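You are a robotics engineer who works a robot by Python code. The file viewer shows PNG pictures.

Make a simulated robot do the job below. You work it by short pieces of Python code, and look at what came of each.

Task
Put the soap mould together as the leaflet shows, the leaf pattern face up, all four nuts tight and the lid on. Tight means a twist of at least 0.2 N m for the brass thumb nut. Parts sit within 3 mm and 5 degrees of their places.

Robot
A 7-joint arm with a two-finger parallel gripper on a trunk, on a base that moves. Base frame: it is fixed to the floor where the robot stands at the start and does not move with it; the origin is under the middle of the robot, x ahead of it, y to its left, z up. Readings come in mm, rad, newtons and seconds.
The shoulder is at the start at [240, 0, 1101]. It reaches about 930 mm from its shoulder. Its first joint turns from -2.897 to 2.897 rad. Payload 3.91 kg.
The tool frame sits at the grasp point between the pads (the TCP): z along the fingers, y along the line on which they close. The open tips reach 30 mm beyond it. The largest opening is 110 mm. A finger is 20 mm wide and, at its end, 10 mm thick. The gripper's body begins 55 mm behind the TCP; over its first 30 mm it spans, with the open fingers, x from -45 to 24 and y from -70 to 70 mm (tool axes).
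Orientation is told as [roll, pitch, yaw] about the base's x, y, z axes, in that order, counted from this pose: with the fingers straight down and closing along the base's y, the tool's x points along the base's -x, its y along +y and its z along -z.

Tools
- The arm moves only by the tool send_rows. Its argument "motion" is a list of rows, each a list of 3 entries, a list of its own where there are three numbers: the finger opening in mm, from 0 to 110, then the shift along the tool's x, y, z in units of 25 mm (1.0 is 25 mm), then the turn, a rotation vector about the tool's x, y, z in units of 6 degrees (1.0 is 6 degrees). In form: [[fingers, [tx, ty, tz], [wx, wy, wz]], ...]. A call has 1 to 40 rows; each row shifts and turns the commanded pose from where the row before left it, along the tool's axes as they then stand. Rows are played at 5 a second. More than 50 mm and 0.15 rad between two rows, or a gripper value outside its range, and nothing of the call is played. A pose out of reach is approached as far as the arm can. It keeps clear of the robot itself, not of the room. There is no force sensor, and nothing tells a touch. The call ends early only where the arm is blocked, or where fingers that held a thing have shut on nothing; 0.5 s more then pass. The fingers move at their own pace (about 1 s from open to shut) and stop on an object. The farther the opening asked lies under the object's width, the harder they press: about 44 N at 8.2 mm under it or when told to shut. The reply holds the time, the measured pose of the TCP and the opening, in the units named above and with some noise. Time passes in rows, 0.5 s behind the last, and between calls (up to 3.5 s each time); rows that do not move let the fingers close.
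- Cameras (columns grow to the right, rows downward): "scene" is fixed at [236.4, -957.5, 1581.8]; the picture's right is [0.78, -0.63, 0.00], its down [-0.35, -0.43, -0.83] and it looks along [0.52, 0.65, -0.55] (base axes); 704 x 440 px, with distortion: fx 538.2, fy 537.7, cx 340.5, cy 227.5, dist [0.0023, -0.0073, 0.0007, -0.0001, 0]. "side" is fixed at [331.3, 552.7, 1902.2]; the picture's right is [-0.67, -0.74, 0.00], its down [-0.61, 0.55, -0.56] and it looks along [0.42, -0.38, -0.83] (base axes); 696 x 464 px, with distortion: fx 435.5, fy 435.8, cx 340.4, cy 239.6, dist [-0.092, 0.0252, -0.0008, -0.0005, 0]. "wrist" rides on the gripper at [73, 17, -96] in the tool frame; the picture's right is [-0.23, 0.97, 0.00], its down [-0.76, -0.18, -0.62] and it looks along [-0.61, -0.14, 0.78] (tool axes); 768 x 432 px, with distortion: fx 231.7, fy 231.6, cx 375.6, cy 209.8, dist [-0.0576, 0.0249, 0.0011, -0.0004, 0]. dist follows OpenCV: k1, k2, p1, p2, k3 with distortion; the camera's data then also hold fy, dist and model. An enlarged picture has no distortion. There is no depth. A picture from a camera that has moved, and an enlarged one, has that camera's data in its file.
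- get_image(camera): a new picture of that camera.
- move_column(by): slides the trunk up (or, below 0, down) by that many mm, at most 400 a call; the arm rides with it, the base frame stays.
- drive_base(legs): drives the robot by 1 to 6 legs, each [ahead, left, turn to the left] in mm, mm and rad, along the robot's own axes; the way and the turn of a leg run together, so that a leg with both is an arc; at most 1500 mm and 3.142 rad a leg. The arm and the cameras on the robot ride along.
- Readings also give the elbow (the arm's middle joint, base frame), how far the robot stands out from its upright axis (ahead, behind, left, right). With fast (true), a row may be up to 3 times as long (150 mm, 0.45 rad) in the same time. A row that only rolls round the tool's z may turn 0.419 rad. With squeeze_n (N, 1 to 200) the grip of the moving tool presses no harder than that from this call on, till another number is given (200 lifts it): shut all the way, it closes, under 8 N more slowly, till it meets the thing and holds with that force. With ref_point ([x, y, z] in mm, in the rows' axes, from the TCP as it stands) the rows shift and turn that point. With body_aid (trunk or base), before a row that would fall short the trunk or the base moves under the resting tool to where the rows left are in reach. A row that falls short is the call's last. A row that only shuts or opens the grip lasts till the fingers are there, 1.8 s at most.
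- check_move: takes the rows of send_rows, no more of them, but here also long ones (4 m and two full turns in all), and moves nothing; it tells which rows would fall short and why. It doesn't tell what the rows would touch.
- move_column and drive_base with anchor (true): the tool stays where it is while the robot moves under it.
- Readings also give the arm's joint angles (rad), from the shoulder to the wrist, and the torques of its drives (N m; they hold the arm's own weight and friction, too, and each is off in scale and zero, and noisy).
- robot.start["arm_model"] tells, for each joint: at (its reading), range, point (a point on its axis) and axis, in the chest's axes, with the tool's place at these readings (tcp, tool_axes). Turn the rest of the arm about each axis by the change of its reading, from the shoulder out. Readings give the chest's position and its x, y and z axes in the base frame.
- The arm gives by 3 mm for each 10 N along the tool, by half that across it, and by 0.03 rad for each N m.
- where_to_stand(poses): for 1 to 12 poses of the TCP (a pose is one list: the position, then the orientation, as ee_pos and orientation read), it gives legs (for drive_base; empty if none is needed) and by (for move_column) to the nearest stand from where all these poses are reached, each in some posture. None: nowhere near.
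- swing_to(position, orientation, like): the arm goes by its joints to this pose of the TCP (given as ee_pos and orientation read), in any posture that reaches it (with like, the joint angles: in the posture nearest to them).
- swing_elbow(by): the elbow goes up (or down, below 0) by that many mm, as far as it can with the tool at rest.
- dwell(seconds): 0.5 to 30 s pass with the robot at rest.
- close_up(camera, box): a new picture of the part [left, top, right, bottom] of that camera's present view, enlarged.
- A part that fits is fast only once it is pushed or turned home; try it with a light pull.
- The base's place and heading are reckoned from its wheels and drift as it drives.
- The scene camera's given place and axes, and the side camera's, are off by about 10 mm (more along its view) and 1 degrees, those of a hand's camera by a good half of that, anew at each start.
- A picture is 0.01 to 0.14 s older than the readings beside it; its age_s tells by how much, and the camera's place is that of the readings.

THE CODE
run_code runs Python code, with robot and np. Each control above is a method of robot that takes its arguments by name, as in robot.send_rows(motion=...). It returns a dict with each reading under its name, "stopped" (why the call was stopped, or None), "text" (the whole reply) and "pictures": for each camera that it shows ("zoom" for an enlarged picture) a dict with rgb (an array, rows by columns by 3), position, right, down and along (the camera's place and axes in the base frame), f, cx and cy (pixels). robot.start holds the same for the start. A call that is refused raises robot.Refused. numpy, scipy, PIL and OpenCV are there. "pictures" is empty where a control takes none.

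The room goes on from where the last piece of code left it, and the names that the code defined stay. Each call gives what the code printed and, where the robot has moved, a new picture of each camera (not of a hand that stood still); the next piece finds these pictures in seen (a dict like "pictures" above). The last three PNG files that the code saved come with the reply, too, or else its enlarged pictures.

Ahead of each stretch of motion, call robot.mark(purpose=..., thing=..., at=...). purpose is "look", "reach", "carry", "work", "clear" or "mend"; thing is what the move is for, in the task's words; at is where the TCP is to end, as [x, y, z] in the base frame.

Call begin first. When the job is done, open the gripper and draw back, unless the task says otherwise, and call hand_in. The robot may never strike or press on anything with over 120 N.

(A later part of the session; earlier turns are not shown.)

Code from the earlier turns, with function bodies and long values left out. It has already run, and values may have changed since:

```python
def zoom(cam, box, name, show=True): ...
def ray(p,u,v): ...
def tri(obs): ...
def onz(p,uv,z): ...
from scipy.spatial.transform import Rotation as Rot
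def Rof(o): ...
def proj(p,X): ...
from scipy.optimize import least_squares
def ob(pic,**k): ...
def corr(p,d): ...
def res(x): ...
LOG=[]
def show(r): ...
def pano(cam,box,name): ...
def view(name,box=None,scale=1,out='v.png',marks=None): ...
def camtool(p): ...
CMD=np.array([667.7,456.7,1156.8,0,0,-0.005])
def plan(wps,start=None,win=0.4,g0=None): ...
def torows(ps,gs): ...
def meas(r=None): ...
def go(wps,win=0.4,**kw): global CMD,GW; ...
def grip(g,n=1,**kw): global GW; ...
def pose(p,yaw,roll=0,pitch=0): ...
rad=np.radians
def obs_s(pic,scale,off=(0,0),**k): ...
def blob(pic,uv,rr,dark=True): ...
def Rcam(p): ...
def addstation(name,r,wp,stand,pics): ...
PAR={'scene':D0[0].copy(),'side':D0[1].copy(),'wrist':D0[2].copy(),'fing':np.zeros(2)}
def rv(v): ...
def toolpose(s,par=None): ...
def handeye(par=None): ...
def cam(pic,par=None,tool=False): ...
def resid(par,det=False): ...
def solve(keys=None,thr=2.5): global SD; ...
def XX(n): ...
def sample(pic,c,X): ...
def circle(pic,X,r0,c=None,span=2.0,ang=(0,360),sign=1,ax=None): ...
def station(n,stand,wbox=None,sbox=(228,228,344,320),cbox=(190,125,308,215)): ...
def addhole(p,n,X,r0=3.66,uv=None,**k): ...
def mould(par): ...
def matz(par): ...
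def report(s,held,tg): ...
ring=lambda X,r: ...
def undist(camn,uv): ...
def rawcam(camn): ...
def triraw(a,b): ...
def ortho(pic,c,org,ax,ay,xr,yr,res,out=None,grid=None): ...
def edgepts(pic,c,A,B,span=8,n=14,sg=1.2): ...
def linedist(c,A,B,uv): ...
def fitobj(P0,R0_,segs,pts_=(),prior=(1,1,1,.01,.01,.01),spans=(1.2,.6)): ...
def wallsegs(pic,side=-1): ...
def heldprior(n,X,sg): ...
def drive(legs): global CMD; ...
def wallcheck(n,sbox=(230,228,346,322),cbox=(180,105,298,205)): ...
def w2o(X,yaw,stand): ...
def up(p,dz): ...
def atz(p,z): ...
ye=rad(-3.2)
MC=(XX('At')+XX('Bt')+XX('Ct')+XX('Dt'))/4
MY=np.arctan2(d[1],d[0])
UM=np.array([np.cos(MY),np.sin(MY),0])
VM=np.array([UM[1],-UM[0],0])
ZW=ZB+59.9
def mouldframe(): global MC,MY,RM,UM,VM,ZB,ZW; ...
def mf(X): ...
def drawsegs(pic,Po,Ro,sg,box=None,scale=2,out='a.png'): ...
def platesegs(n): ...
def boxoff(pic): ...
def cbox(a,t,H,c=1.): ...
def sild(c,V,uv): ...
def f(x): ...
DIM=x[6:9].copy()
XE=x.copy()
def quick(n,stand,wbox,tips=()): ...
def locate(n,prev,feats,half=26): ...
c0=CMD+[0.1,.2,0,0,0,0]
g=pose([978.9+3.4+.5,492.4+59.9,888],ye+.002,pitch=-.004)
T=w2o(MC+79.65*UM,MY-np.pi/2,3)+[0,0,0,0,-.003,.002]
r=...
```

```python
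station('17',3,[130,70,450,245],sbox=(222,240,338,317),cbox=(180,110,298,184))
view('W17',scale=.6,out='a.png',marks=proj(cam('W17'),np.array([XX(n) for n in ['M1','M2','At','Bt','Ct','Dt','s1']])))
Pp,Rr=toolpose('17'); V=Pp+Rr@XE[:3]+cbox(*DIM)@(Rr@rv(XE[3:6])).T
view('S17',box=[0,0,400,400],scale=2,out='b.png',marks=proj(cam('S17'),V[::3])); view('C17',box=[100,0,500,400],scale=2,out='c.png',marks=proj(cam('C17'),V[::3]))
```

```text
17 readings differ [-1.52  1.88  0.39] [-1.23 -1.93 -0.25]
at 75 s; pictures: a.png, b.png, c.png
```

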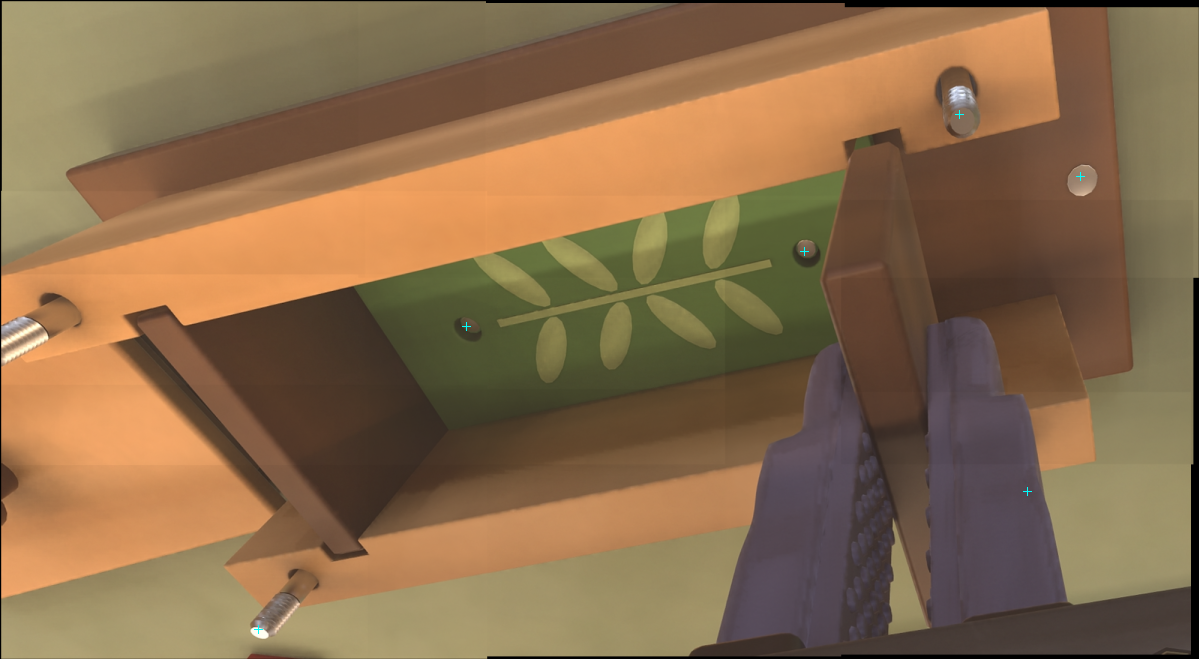

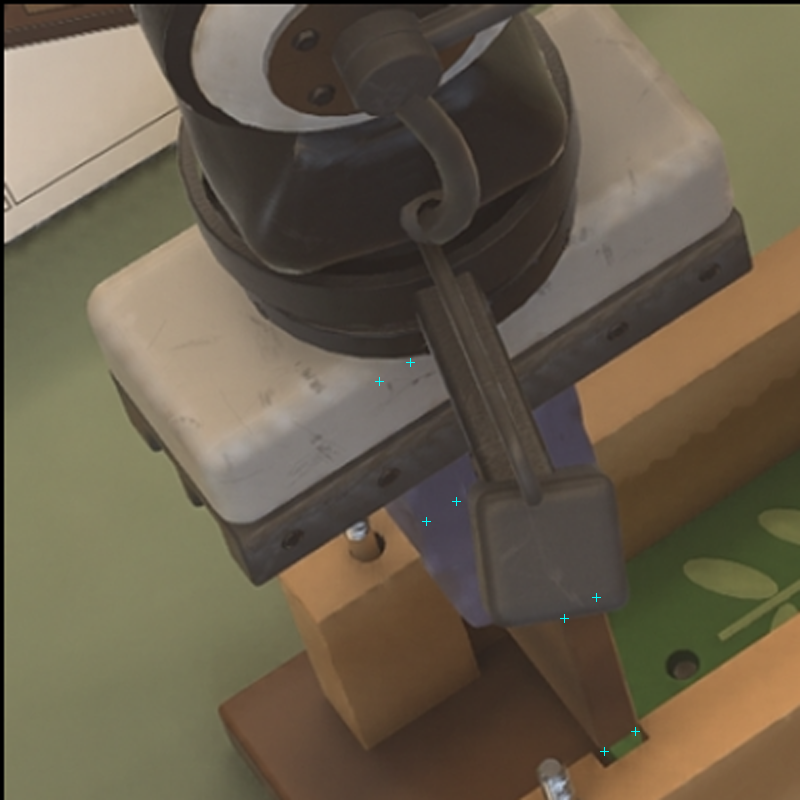

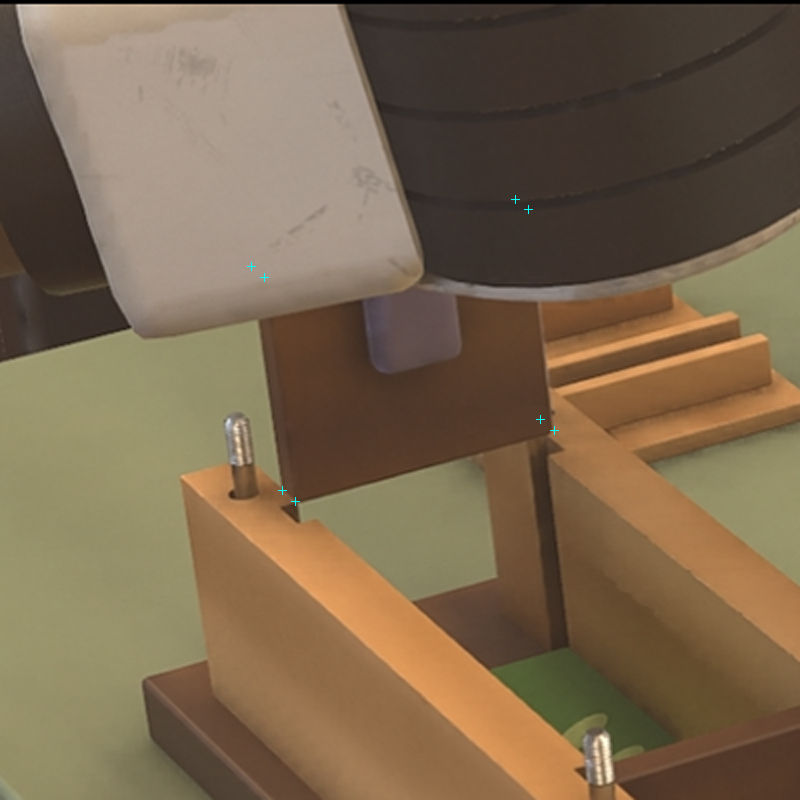

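```python
obs_s('W17',.6,Bt=(963,122),s1=(1082,180.5),Ct=(260,632.5)); solve(['T17'],thr=9)
addhole('W17','M1',XX('M1'),uv=(806.5/.6,253/.6),span=.6); addhole('W17','M2',XX('M2'),uv=(468/.6,329/.6),span=.6); solve()
mouldframe(); org=np.r_[MC[:2],ZW]; print(handeye()[0],PAR['O3']*[1,1,1000],PAR['T17']*[1,1,1,1e3,1e3,1e3])
def silpts(p,s,o,L):
    c=cam(p); out=[]
    for a,b in L:
        a=(np.array(a)+.5)/s-.5+o; b=(np.array(b)+.5)/s-.5+o
        out.append(edgepts(p,c,onz(c,a,900),onz(c,b,900),span=3.5 if p[0]=='W' else 1.5,n=8,sg=.9))
    return np.vstack(out)
SIL={'W17':silpts('W17',.6,(0,0),[((860,149),(886,143.5)),((844,180),(823,270)),((822,285),(838,338)),((908,160),(937,316))]),
'S17':silpts('S17',2,(0,0),[((610,620),(635,715)),((608,746),(632,731)),((515,635),(595,742))]),
'C17':silpts('C17',2,(100,0),[((260,325),(279,470)),((310,499),(475,452)),((541,310),(549,385))])}
Pp,Rr=toolpose('17'); cams={p:cam(p) for p in SIL}
def f(x):
    V=Pp+Rr@x[:3]+cbox(*DIM)@(Rr@rv(x[3:6])).T
    return np.concatenate([sild(cams[p],V,SIL[p])/1.5 for p in SIL]+[(x-XE[:6])/[2,.3,1.5,.005,.01,.005]])
s=least_squares(f,XE[:6],loss='soft_l1',x_scale='jac'); x=s.x; print(x*[1,1,1,1e3,1e3,1e3]); print((s.fun[:-6]*1.5).reshape(-1,8).mean(1))
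Pe,Re=Pp+Rr@x[:3],Rr@rv(x[3:6])
for X in ([DIM[0],0,DIM[2]],[-DIM[0],0,DIM[2]],[DIM[0],0,0],[-DIM[0],0,0]): print(mf(Pe+Re@X))
_=ortho('W17',cams['W17'],org,UM,VM,(65,110),(-52,-22),.06,'a.png',5)
```

```text
chi2 146.1 n 622 p 6
W17 M1 r 3.72 e 0.036 shift [ 0.1 -0.1  0. ]
W17 M2 r 3.83 e 0.072 shift [-0.07  0.06  0.  ]
chi2 145.9 n 626 p 290
  big W4 Bb [9.32 2.2 ]
[  70.86   17.72 -103.7 ] [-1.16  1.53  0.88] [-0.62 -0.2  -0.2  -0.18 -0.2   0.58]
[-1.21 -0.29  1.25 -6.57 -1.8  10.31]
[ 0.3  -0.03 -0.04  2.43  0.78 -0.84 -0.99 -0.68  0.02  0.41]
[-35.12  80.45   4.58]
[33.1  79.94  4.57]
[-35.12  79.92  64.67]
[33.1  79.41 64.67]
at 75 s; pictures: a.png
```

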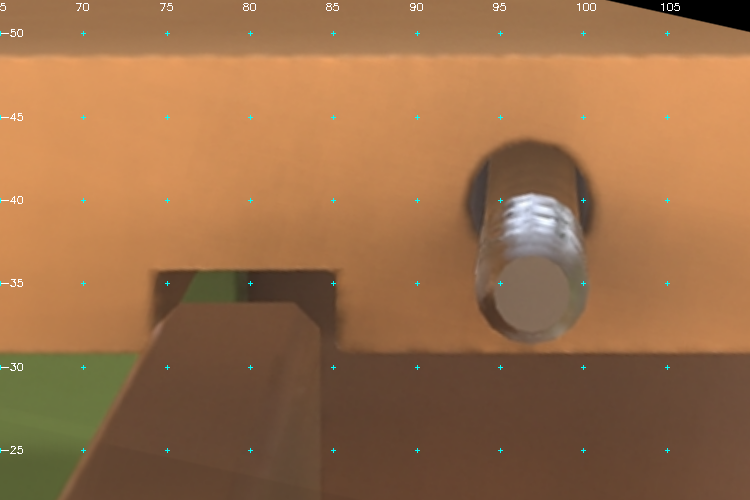

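```python
c0=CMD+[0.7,-.3,0,0,0,0]
r=go([(up(c0,-2.5),20,None),(up(c0,-11.5),30,None)],win=.2)
if (meas()-CMD)[2]<2.2:
    r=go([(up(c0,-58),70,None),(up(c0,-66.2),25,None)],win=.3)
for n in ['s1a','s1b','s2a','s2b','n1','n2','n3','n4','kn']: print(n,XX(n))
d=XX('s1a')-XX('s1b'); u=d/np.linalg.norm(d)
_=ortho('nuts_side',cam('nuts_side'),(XX('s1a')+XX('s1b'))/2,u,[u[1],-u[0],0],(-60,60),(-20,20),.12,'a.png',5)
_=zoom('wrist',[260,70,480,200],'b')
```

```text
t 75.6 pos [851.4, 349.7, 951.3] ori [0.003, 0.001, -0.059] w 8.7 stopped None
  q [0.705, 1.71, -1.51, 2.025, -1.415, 1.562, -1.754] tau [1.67, 14.03, 6.57, -0.84, -0.19, -0.07, -0.01] elbow [728.8, 10.5, 1152.5] base [193.8, 208.0, 0.003] chest [334.2, 210.5, 1100.9]
  rows 4 meas-cmd [ 1.29 -0.37 -0.2 ] [ 3.    4.   -0.89] mrad
t 77.2 pos [848.8, 351.6, 899.2] ori [0.003, 0.001, -0.059] w 8.7 stopped None
  q [0.698, 1.651, -1.613, 2.037, -1.515, 1.496, -1.742] tau [1.36, 13.1, 5.49, -0.05, 0.0, -0.13, -0.09] elbow [732.0, 6.7, 1128.6] base [193.8, 208.0, 0.003] chest [334.3, 210.2, 1101.1]
  rows 7 meas-cmd [-1.31  1.53  2.4 ] [ 3.    4.   -0.89] mrad
s1a [1039.8     3.35  827.21]
s1b [969.47  36.99 827.21]
s2a [ 969.86 -454.95  827.22]
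s2b [ 963.39 -532.64  827.21]
n1 [1103.61   10.68  833.33]
n2 [1050.51 -105.41  833.31]
n3 [987.58 -81.34 833.33]
n4 [ 996.79 -718.68  833.33]
kn [844.9   31.84 859.18]
at 77 s; pictures: scene, wrist, side, a.png, b.png
```

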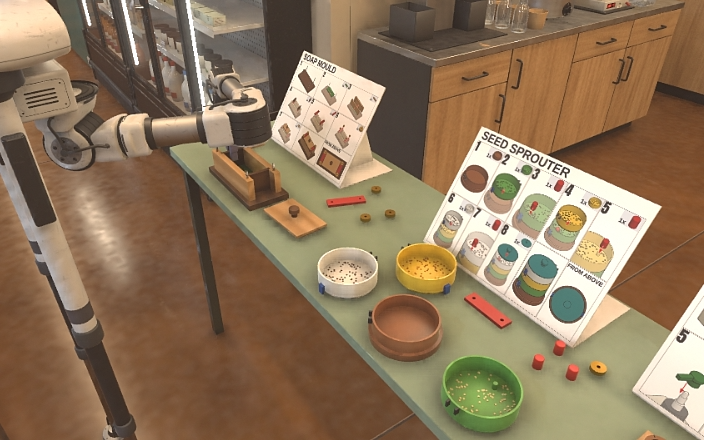

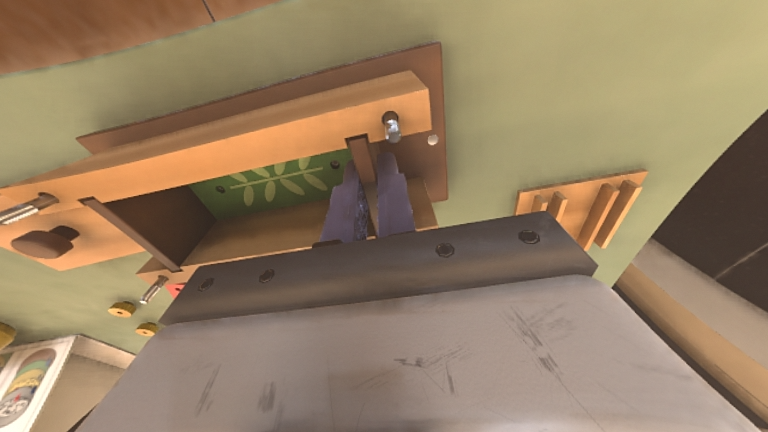

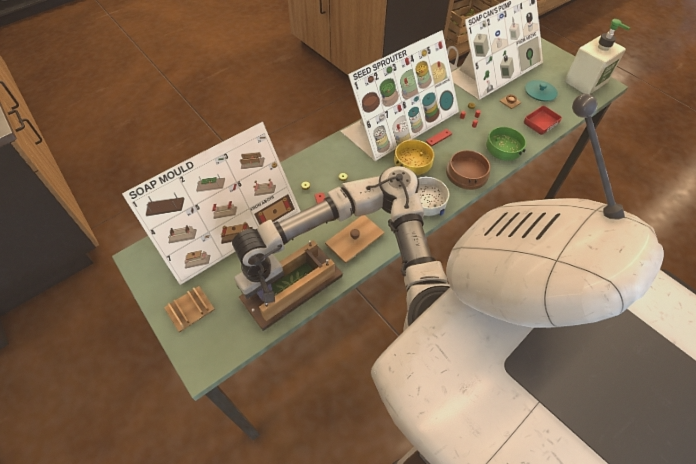

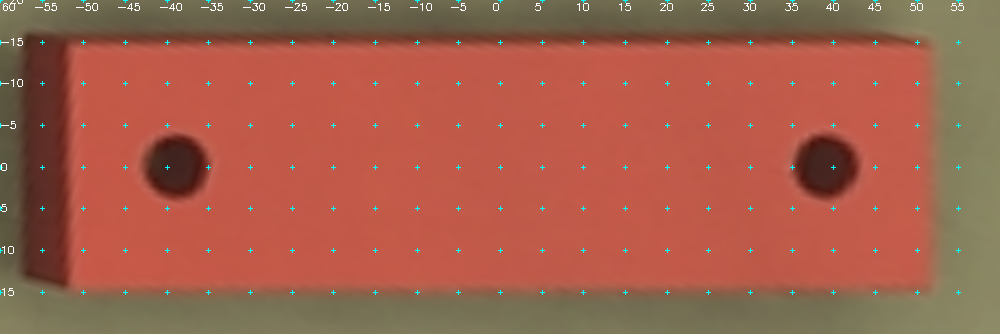

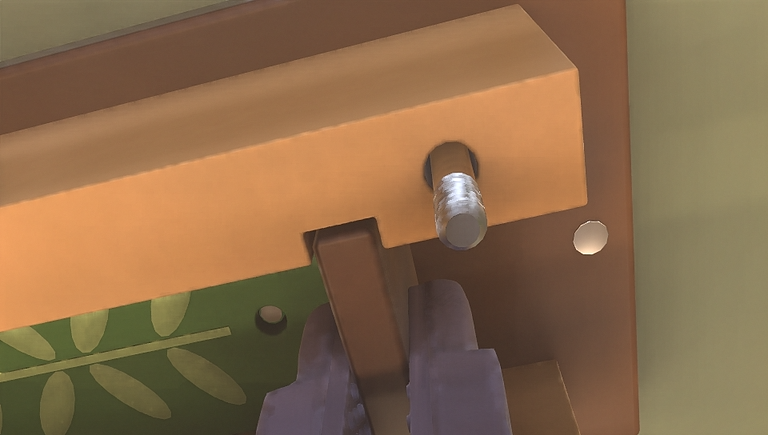

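```python
S1=(XX('s1a')+XX('s1b'))/2; g=atz(w2o(S1,np.arctan2(d[1],d[0]),3),851.3)+[0,0,0,0,-.003,0]
robot.mark(purpose='clear',thing='second end plate',at=[852,345,965])
r=grip(34)
robot.mark(purpose='reach',thing='red strap',at=g[:3].tolist())
r=go([(atz(CMD,968),170,None),(atz(g,962)+[-12,25,0,0,0,0],220,52),(atz(g,915),160,None),(atz(g,865),130,None),(g,60,None)])
```

```text
t 78.0 pos [848.2, 350.1, 896.3] ori [0.003, 0.003, -0.059] w 33.7 stopped None
  q [0.698, 1.648, -1.616, 2.037, -1.518, 1.492, -1.742] tau [1.84, 14.63, 7.04, -0.26, -0.09, 0.0, -0.08] elbow [733.7, 7.1, 1126.9] base [193.8, 208.0, 0.003] chest [334.5, 210.3, 1100.9]
  meas-cmd [-1.91  0.03 -0.5 ] [ 3.    6.   -0.89] mrad
t 81.8 pos [1003.2, 18.2, 850.1] ori [0.001, 0.003, -0.448] w 51.6 stopped None
  q [1.012, 1.55, -1.667, 1.367, -1.569, 1.477, -2.334] tau [1.64, 17.91, 6.47, 0.61, -0.23, -0.09, 0.04] elbow [658.6, -73.8, 1093.1] base [193.8, 208.0, 0.003] chest [334.5, 210.3, 1101.0]
  rows 17 meas-cmd [-2.38 -0.3  -1.2 ] [ 1.    6.   -0.96] mrad
at 82 s; pictures: scene, wrist, side
```

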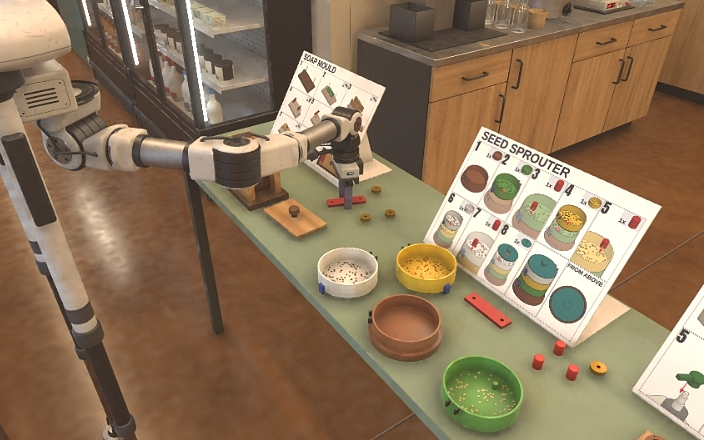

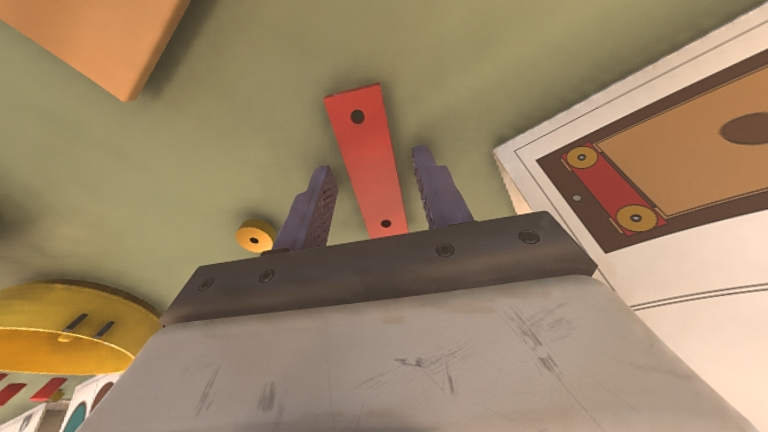

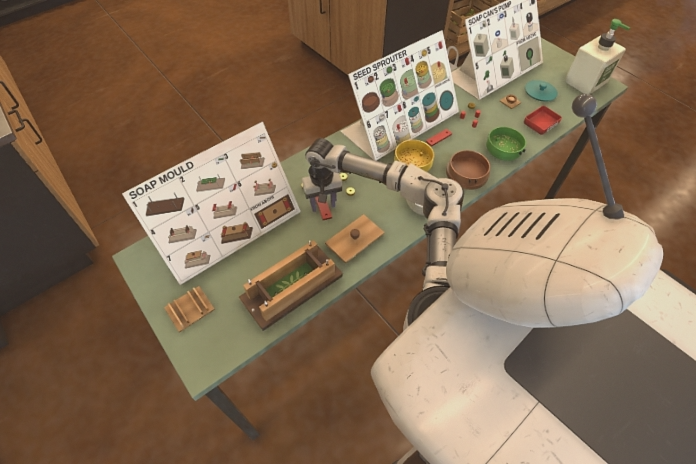

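```python
quick('18',3,[300,70,440,245]); c=cam('W18'); print(proj(c,np.array([XX('s1a'),XX('s1b')])))
view('W18',scale=.7,out='a.png',marks=proj(c,np.array([XX('s1a'),XX('s1b')])))
def strapfit(pic,z0=24,x0=0,y0=0):
    c=cam(pic,tool=True); ho=[]
    for s in (1,-1):
        X=np.array([x0+s*39,y0,z0]); uv=blob(pic,proj(c,X)[0],3.8*1400/((X-c['position'])@c['along'])*(1.15 if s>0 else .9))
        Xn,rr,e,b=circle(pic,onz(c,uv,z0),3.8,c,span=1.0,sign=0); print('  hole',Xn,rr,e); ho.append((c,[s*38.98,0,0],b))
    sg=[(pic,c,[48,-15,0],[14,-15,0]),(pic,c,[48,15,0],[14,15,0])]
    Ps,Rs=fitobj([x0,y0,z0],np.eye(3),[],ho,prior=(3,3,2,.004,.006,.03),spans=(1,))
    print('  strap in tool',Ps,Rot.from_matrix(Rs).as_rotvec()*1000); return Ps,Rs,ho
Ps,Rs,ho=strapfit('W18')
```

```text
18 readings differ [0.27 1.84 0.5 ] [-2.63  1.49  0.27]
[[538.02 949.61]
 [366.58 299.21]]
  hole [36.33 -0.05 24.  ] 3.85 0.04
  hole [-38.02   5.14  24.  ] 3.46 0.248
  edge res px [] [[-0.0, -0.0], [-0.0, 0.0]]
  strap in tool [-4.1   1.86 29.77] [  0.02   1.26 -69.44]
at 82 s; pictures: a.png
```

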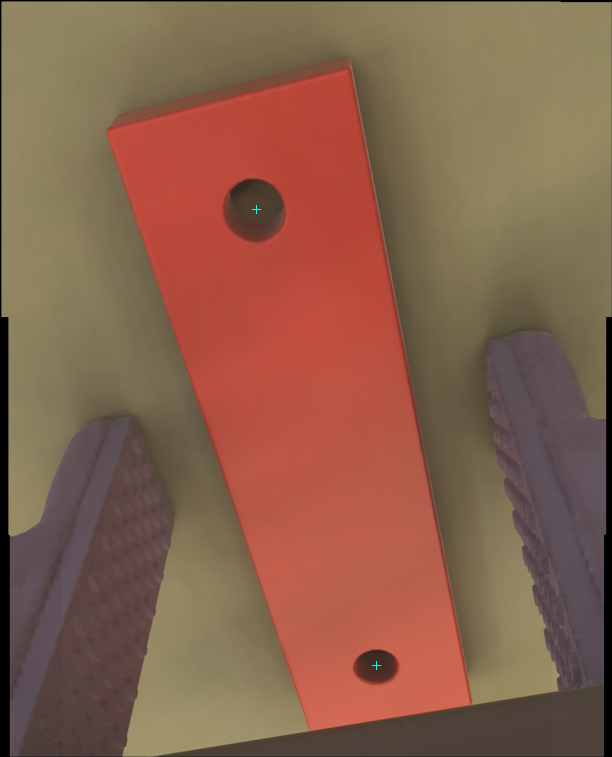

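```python
for n in ('s1a','s1b'): addhole('W18',n,XX(n),3.85,span=.6)
solve(['T18']); Pp,Rr=toolpose('18'); hs=[Rr.T@(XX(n)-Pp) for n in ('s1b','s1a')]; print(hs)
r=grip(0); assert 26<r['gripper_width']<32
off=(hs[0]+hs[1])/2
T=w2o((XX('At')+XX('Bt'))/2+off[0]*VM,MY-np.pi/2,3)+[0,0,0,0,-.003,.001]
robot.mark(purpose='carry',thing='red strap',at=[T[0],T[1],928])
r=go([(atz(CMD,900),150,None),(atz(CMD+[-30,50,0,0,0,.06],975),200,None),(atz(T,975)+[4,-8,0,0,0,0],220,None),(atz(T,967),70,None),(atz(T,952.5),45,None)])
```

```text
W18 s1a r 3.96 e 0.054 shift [ 0.3  -0.43  0.  ]
W18 s1b r 3.86 e 0.044 shift [-0.06 -0.34  0.  ]
chi2 146.7 n 636 p 6
  big W4 Bb [9.32 2.2 ]
[array([36.64,  0.16, 22.76]), array([-41.32,   0.25,  22.51])]
t 82.8 pos [1003.2, 18.1, 850.2] ori [0.001, 0.003, -0.448] w 28.8 stopped None
  q [1.012, 1.552, -1.667, 1.367, -1.569, 1.475, -2.334] tau [1.51, 19.1, 7.06, -0.14, 0.07, 0.12, 0.0] elbow [658.6, -73.8, 1093.1] base [193.8, 208.0, 0.003] chest [334.6, 210.3, 1101.0]
  meas-cmd [-2.38 -0.4  -1.1 ] [ 1.    6.   -0.96] mrad
t 86.3 pos [848.5, 368.2, 952.3] ori [0.001, 0.006, -0.069] w 28.8 stopped None
  q [0.653, 1.719, -1.518, 2.005, -1.41, 1.555, -1.712] tau [1.96, 14.44, 6.86, -0.62, -0.08, -0.07, -0.02] elbow [738.9, 24.3, 1159.3] base [193.8, 208.0, 0.003] chest [333.8, 211.2, 1101.7]
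  rows 16 meas-cmd [-0.05  0.3  -0.2 ] [ 1.    9.   -8.68] mrad
at 86 s; pictures: scene, wrist, side
```

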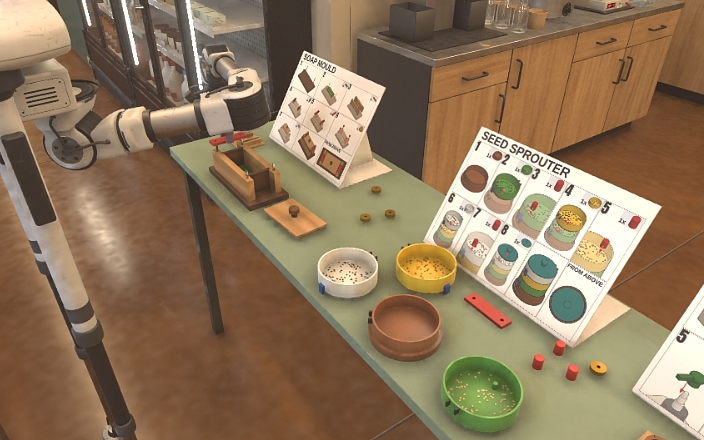

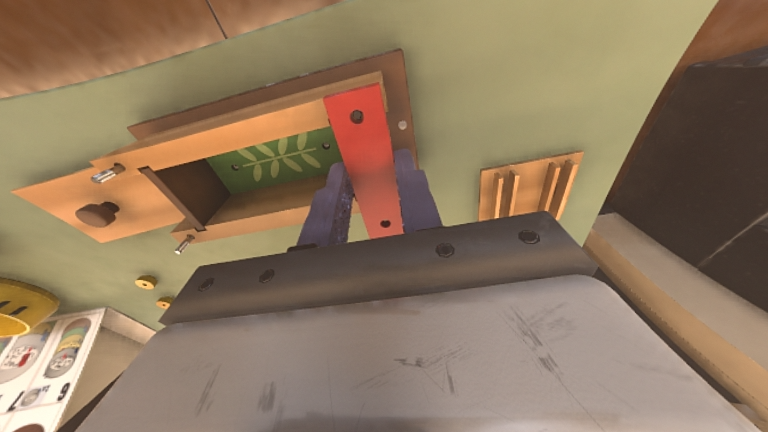

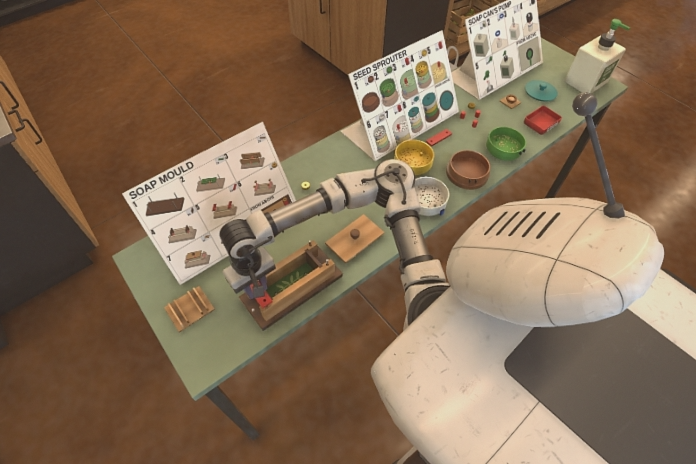

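```python
station('19',3,[170,75,450,245],sbox=(215,240,331,317),cbox=(180,110,298,184))
Pp,Rr=toolpose('19'); pp=np.array([Pp+Rr@(h*[1,0,1]) for h in hs]+[XX(n) for n in ['M1','M2','At','Bt','Ct','Dt','s1']])
view('W19',scale=.6,out='a.png',marks=proj(cam('W19'),pp));view('S19',scale=1.3,out='b.png',marks=proj(cam('S19'),pp));view('C19',scale=1.3,out='c.png',marks=proj(cam('C19'),pp))
```

```text
19 readings differ [-1.79  0.58 -0.63] [-1.55 -1.27 -0.  ]
at 86 s; pictures: a.png, b.png, c.png
```

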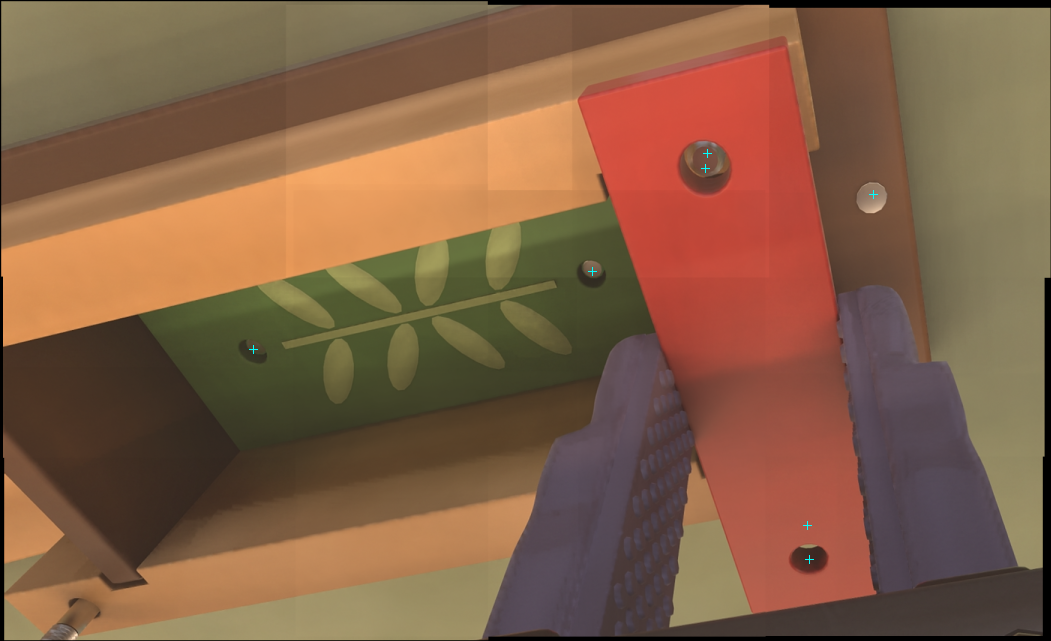

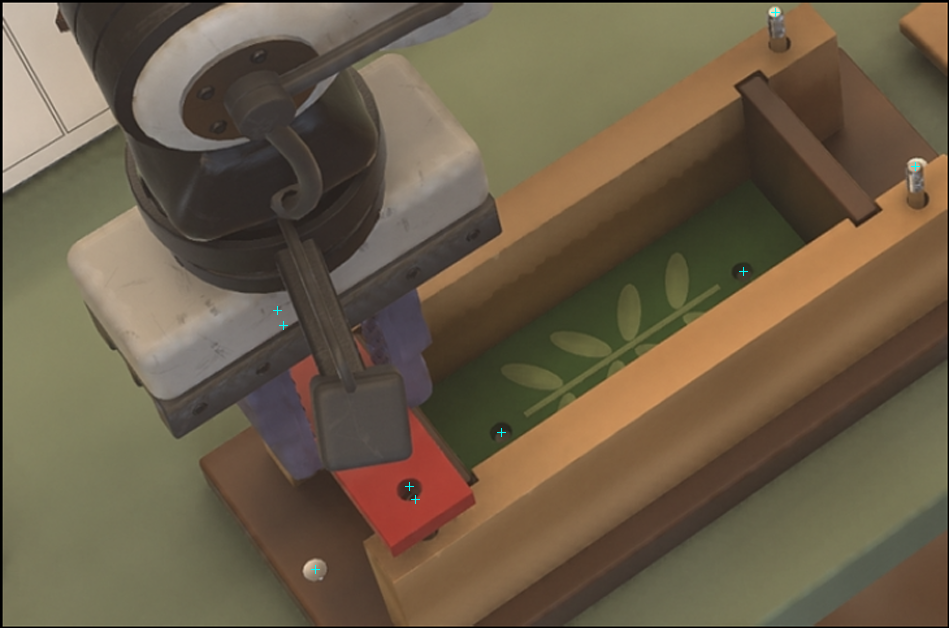

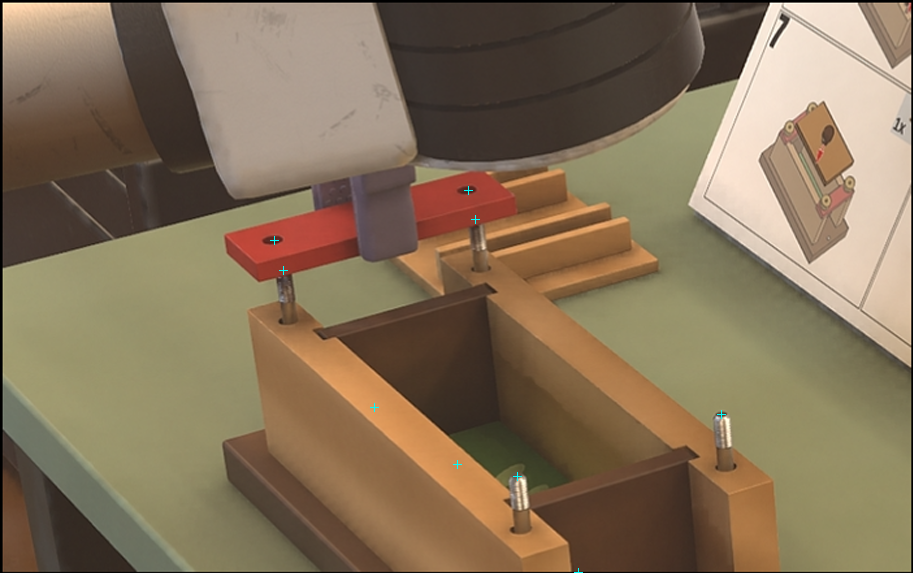

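```python
for k,h_,X in zip(('hs1n','hs1f'),hs,pp):
    heldprior(k,h_*[1,0,1],[.5,.5,.3]); addhole('W19',k,X,3.85,span=.6); addhole('C19',k,X-[1,0,0],3.8,span=1.2)
addhole('S19','hs1n',pp[0],3.8,uv=(409.5/1.3,489/1.3),span=.7)
obs_s('W19',.6,Bt=(704.5,159),s1=(871.5,197.5))
addhole('W19','M1',XX('M1'),uv=(591.5/.6,273.5/.6),span=.6); addhole('W19','M2',XX('M2'),uv=(253/.6,350.5/.6),span=.6)
solve(); mouldframe(); sh,dy=report('19',['hs1n','hs1f'],['Bt','At']); print(PAR['O3']*[1,1,1000])
```

```text
W19 hs1n r 3.92 e 0.039 shift [-0.19 -0.07  0.  ]
C19 hs1n r 3.68 e 0.081 shift [0.6  1.05 0.  ]
W19 hs1f r 3.92 e 0.098 shift [ 0.03 -0.17  0.  ]
C19 hs1f r 3.56 e 0.083 shift [0.8  1.16 0.  ]
S19 hs1n r 3.77 e 0.044 shift [0.25 0.15 0.  ]
W19 M1 r 3.83 e 0.067 shift [ 0.02 -0.08  0.  ]
W19 M2 r 3.76 e 0.072 shift [ 0.14 -0.16  0.  ]
chi2 150.1 n 666 p 308
  big W4 Bb [9.61 2.21]
handeye [  70.81   17.75 -103.62] [ 0.05  0.27 -0.36] T [-0.46  0.51  0.09 -0.07  0.03  0.08]
tool [845.77 370.63 952.07] [  0.2    5.34 -67.77] cmd [848.55 367.9  952.5 ] [  0.    -3.   -60.32]
hs1n [36.79 -0.03 22.76] [808.95 373.1  929.5 ] target-held [  1.82  -1.49 -12.24]
hs1f [-41.3   -0.14  22.45] [886.85 367.71 929.4 ] target-held [  1.73  -0.82 -12.21]
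shift [  1.78  -1.16 -12.23] dyaw mrad 8.416706462034563
[-1.26  1.63  1.15]
at 86 s; pictures: none, as the robot has not moved
```

```python
c0=CMD+[1.7,-1.05,0,0,0,.004]
r=go([(up(c0,-1.5),10,None),(up(c0,-11),30,None)],win=.2)
if (meas()-CMD)[2]<2.2:
    r=go([(up(c0,-26.0),35,None)],win=.2)
_=zoom('wrist',[240,70,520,240],'a'); _=zoom('scene',[190,125,300,200],'b')
```

```text
t 87.4 pos [849.2, 366.8, 941.3] ori [0.0, 0.006, -0.062] w 28.8 stopped None
  q [0.653, 1.705, -1.539, 2.004, -1.429, 1.543, -1.726] tau [1.4, 14.46, 7.56, -1.01, -0.13, 0.02, -0.04] elbow [739.9, 24.8, 1150.8] base [193.8, 208.0, 0.003] chest [333.9, 211.2, 1101.7]
  rows 4 meas-cmd [-1.05 -0.05 -0.2 ] [ 0.    9.   -5.68] mrad
t 88.4 pos [847.9, 368.7, 928.3] ori [0.0, 0.003, -0.063] w 28.8 stopped None
  q [0.653, 1.689, -1.566, 2.011, -1.457, 1.525, -1.721] tau [0.86, 13.55, 5.45, -0.9, 0.13, 0.05, -0.08] elbow [741.0, 27.0, 1142.4] base [193.8, 208.0, 0.003] chest [333.7, 211.2, 1101.9]
  rows 4 meas-cmd [-2.35  1.85  1.8 ] [ 0.    6.   -6.68] mrad
at 88 s; pictures: scene, wrist, side, a.png, b.png
```

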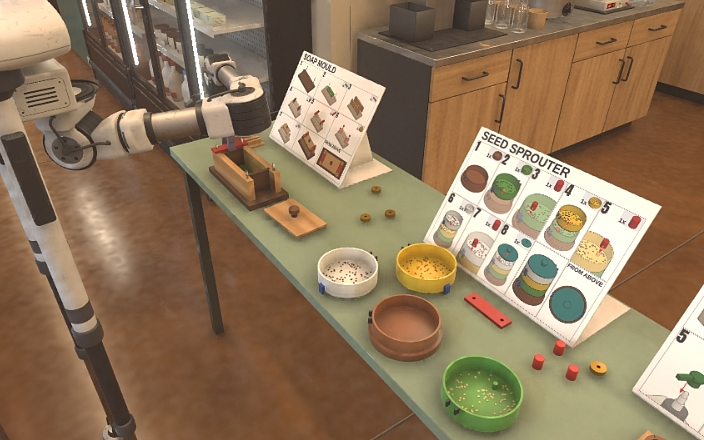

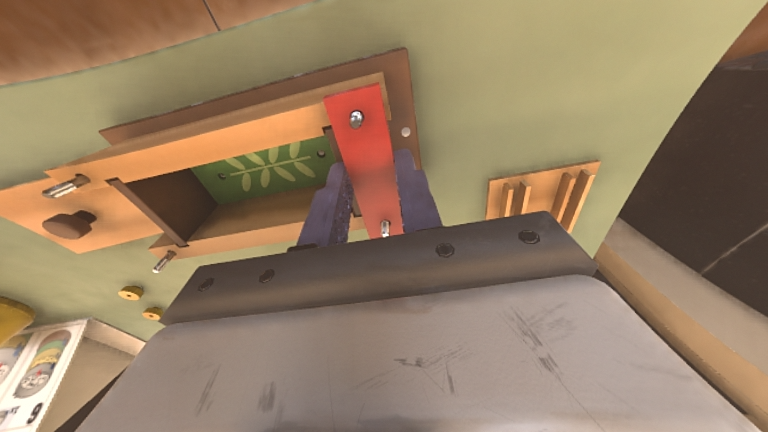

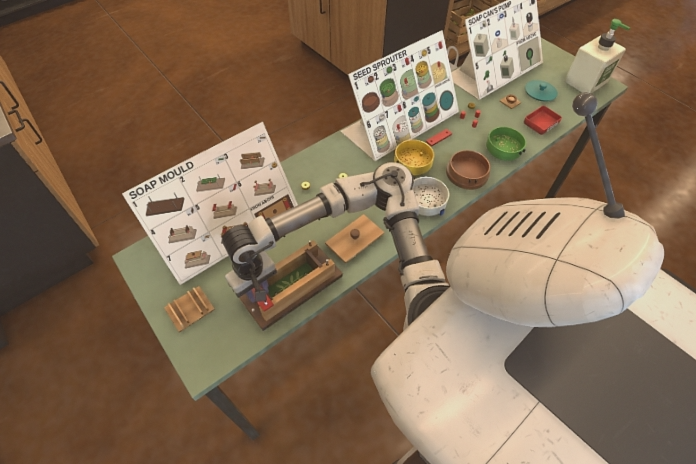

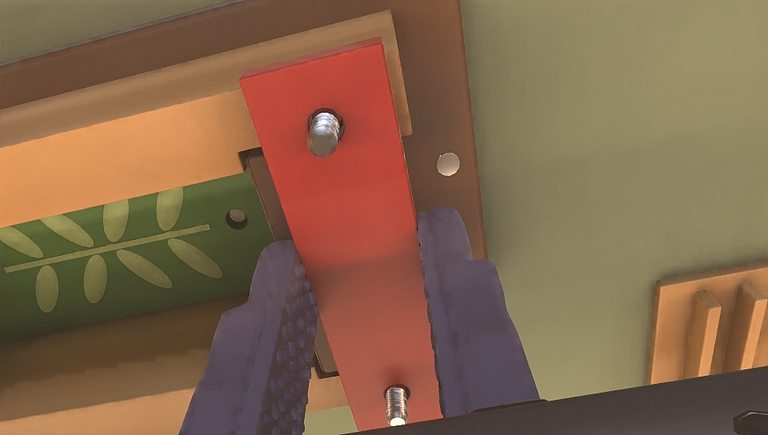

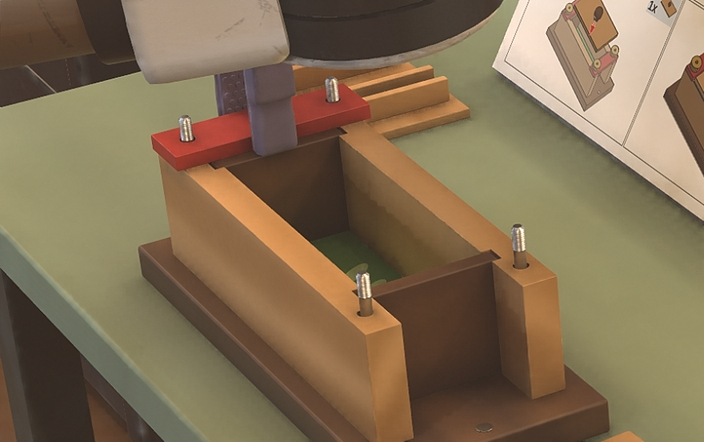

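```python
ps=[[966.6,-493.8,851,0,0,-1.65],[997,-719,853,0,0,0],[997,-719,960,0,0,0],[1104,11,853,0,0,-1],[888,367,935,0,0,0],[888,367,985,0,0,0],[845,32,875,0,0,0]]
print(robot.where_to_stand(poses=ps)['text'])
cs=rawcam('side')
print([onz(cs,undist('side',uv),819) for uv in [(192,392),(360,279),(440,228),(627,86)]])
print(LOG[-1]['stands out'])
_=zoom('scene',[570,345,630,390],'a'); _=zoom('scene',[350,178,410,228],'b'); _=zoom('scene',[260,190,335,242],'c')
```

```text
legs: [[300.0, -375.0, 0.0], [0.0, 0.0, -0.262]]
by: 0.0
[array([779.98, 639.19, 819.  ]), array([737.3 , 110.99, 819.  ]), array([ 702.78, -193.9 ,  819.  ]), array([  652.19, -1348.58,   819.  ])]
[702.0, 340.0, 340.0, 340.0]
at 88 s; pictures: scene, wrist, side, a.png, b.png, c.png
```

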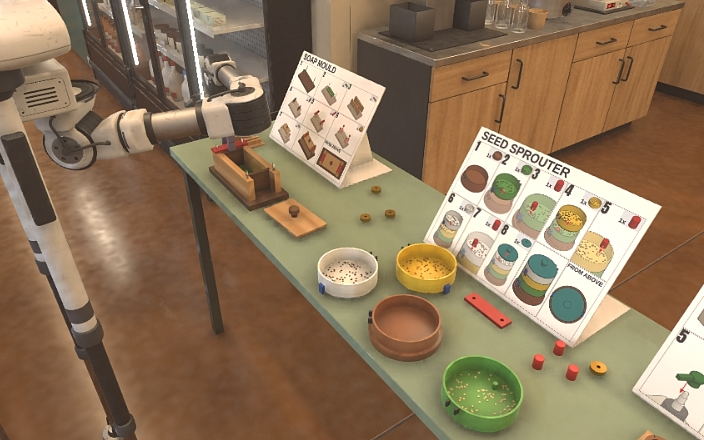

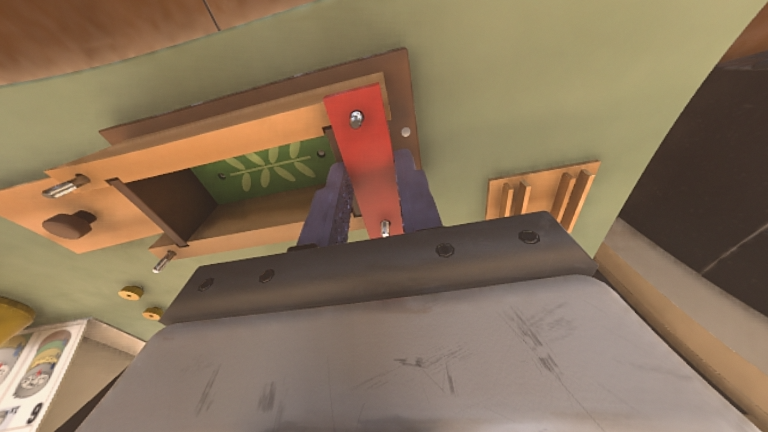

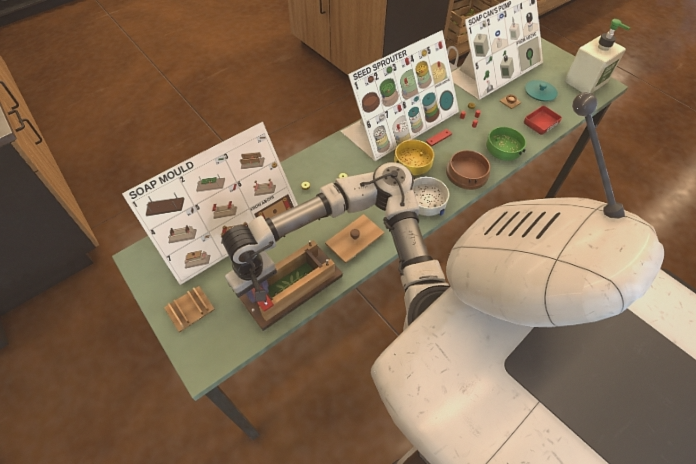

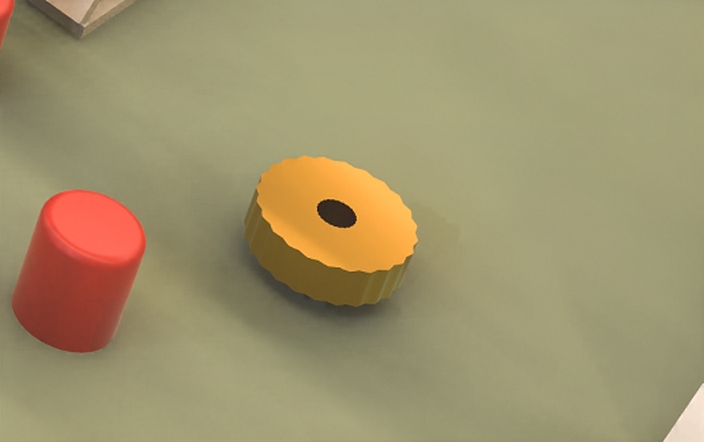

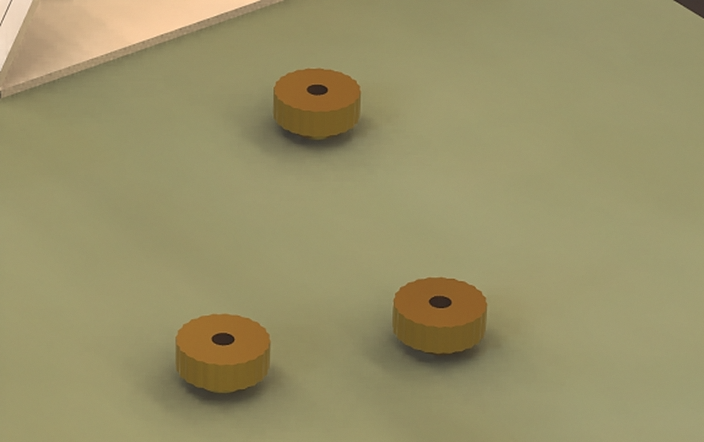

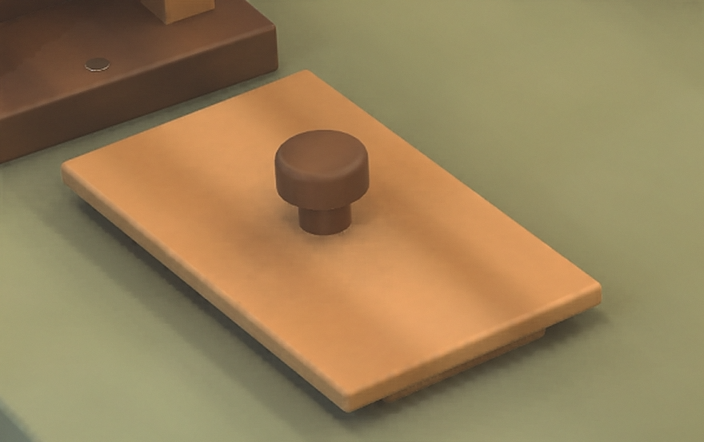

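```python
sh0=np.array([434,211.])
for dist in (640,660,680,700):
    for az,z in ((61,935),(61,985),(-50,853)):
        t=pose(np.r_[sh0+dist*np.array([np.cos(rad(az)),np.sin(rad(az))]),z],-1.0)
        rows=torows(np.array([CMD,atz(CMD,985),atz(t,985),t]),[40]*3)
        print(dist,az,z,robot.check_move(motion=rows)['text'])
```

```text
640 61 935 every row is in reach
640 61 985 every row is in reach
640 -50 853 every row is in reach
660 61 935 every row is in reach
660 61 985 every row is in reach
660 -50 853 every row is in reach
680 61 935 every row is in reach
680 61 985 every row is in reach
680 -50 853 every row is in reach
700 61 935 every row is in reach
700 61 985 every row is in reach
700 -50 853 every row is in reach
at 88 s; pictures: scene, wrist, side
```

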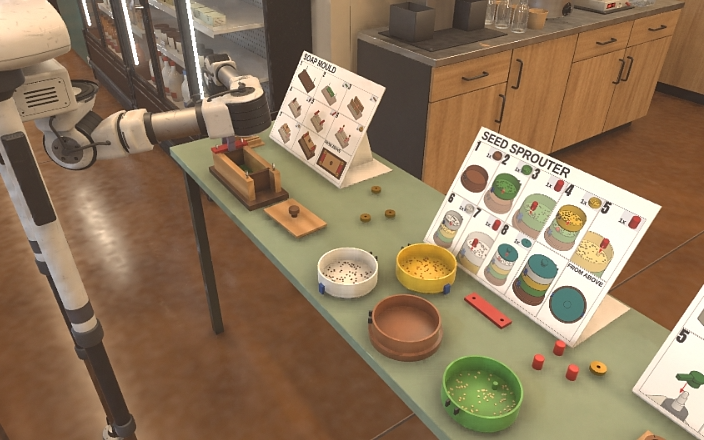

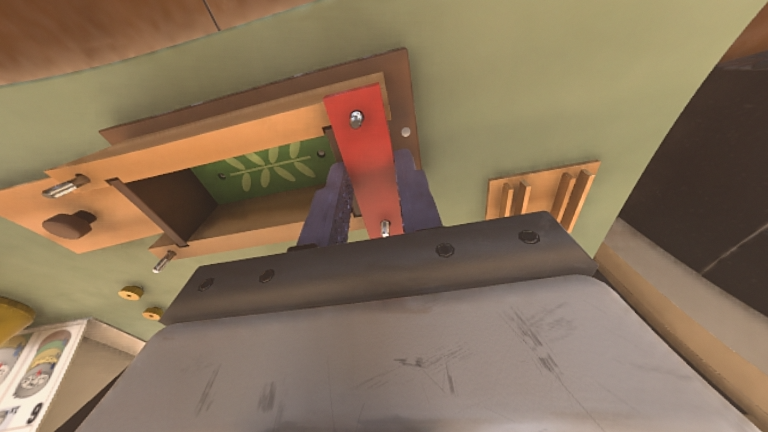

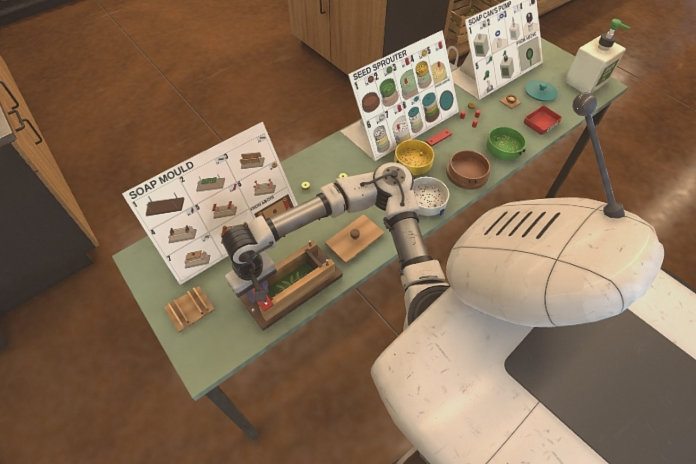

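```python
robot.mark(purpose='clear',thing='red strap',at=[850,330,978])
r=go([(up(CMD,2.5),8,52)],win=.2)
r=go([(atz(CMD,965),150,None),(atz(CMD,978)+[0,-35,0,0,0,-.1],180,None)])
S2=(XX('s2a')+XX('s2b'))/2; d=XX('s2b')-XX('s2a'); g=atz(w2o(S2,np.arctan2(d[1],d[0]),3),851.3)+[0,0,0,0,-.002,0]
robot.mark(purpose='reach',thing='second red strap',at=g[:3].tolist())
r=drive([[126,-411,0]]); assert not r['stopped']
r=go([(atz(g,965)+[0,25,0,0,0,0],220,None),(atz(g,900),150,None)])
```

```text
t 89.7 pos [849.7, 366.5, 929.2] ori [0.0, 0.003, -0.063] w 51.9 stopped None
  q [0.654, 1.691, -1.562, 2.011, -1.454, 1.527, -1.723] tau [0.97, 14.45, 6.99, -0.77, 0.1, 0.07, -0.04] elbow [738.6, 23.4, 1145.1] base [193.8, 208.0, 0.003] chest [333.8, 211.2, 1101.8]
  rows 3 meas-cmd [-0.55 -0.35  0.2 ] [ 0.    6.   -6.68] mrad
t 91.1 pos [848.6, 331.7, 976.1] ori [0.002, 0.002, -0.165] w 51.9 stopped None
  q [0.757, 1.751, -1.464, 2.032, -1.361, 1.581, -1.688] tau [2.01, 14.33, 6.75, -0.6, 0.02, 0.06, 0.05] elbow [714.1, -5.5, 1170.1] base [193.8, 208.0, 0.003] chest [333.8, 211.2, 1101.8]
  rows 5 meas-cmd [-1.65 -0.15 -1.9 ] [ 2.    5.   -8.68] mrad
t 94.8 pos [978.8, -77.1, 977.0] ori [0.002, 0.002, -0.164] w 51.9 stopped None
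  q [0.756, 1.751, -1.464, 2.032, -1.361, 1.581, -1.688] tau [0.95, 14.07, 6.98, -1.04, -0.08, 0.01, 0.06] elbow [843.7, -414.6, 1168.5] base [320.6, -200.0, 0.0] chest [462.2, -201.9, 1101.8]
  meas-cmd [ 0.21  3.89 -1.  ] [ 2.    5.   -8.18] mrad
t 98.3 pos [961.2, -491.8, 899.2] ori [-0.006, 0.008, -1.662] w 51.9 stopped None
  q [1.546, 1.663, -1.641, 1.822, -1.489, 1.484, -1.211] tau [1.78, 15.75, 7.18, -0.41, -0.09, 0.02, -0.09] elbow [608.9, -556.1, 1131.0] base [320.5, -199.8, 0.0] chest [462.0, -199.6, 1102.1]
  rows 16 meas-cmd [-5.71  3.6  -0.8 ] [-6.   10.   -6.94] mrad
at 98 s; pictures: scene, wrist, side
```

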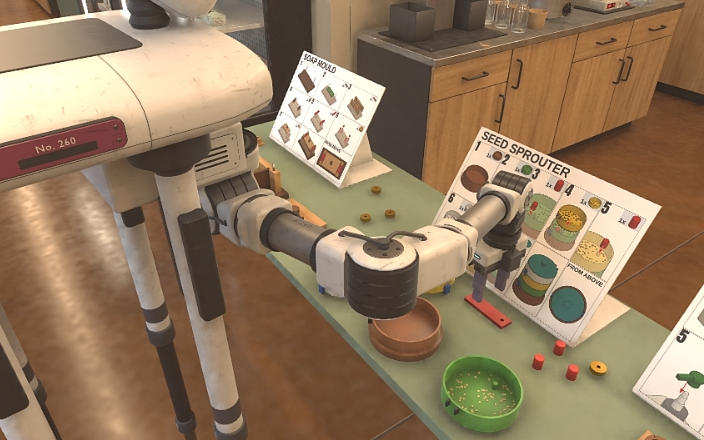

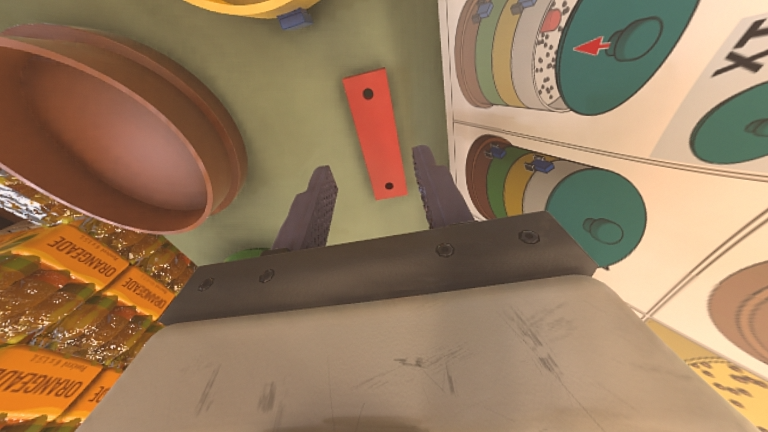

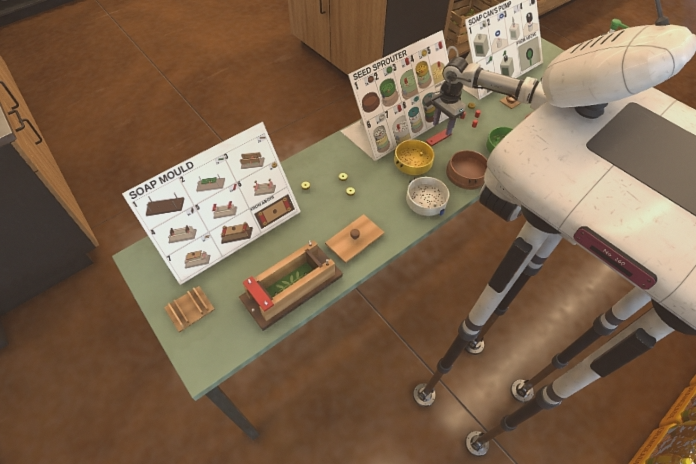

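```python
PAR['O4']=PAR['O3'].copy(); quick('20',4,[300,70,440,235]); c=cam('W20')
view('W20',scale=.7,out='a.png',marks=proj(c,np.array([XX('s2a'),XX('s2b')])))
```

```text
20 readings differ [-0.55 -0.01 -0.57] [-2.83  0.55  4.22]
at 98 s; pictures: a.png
```

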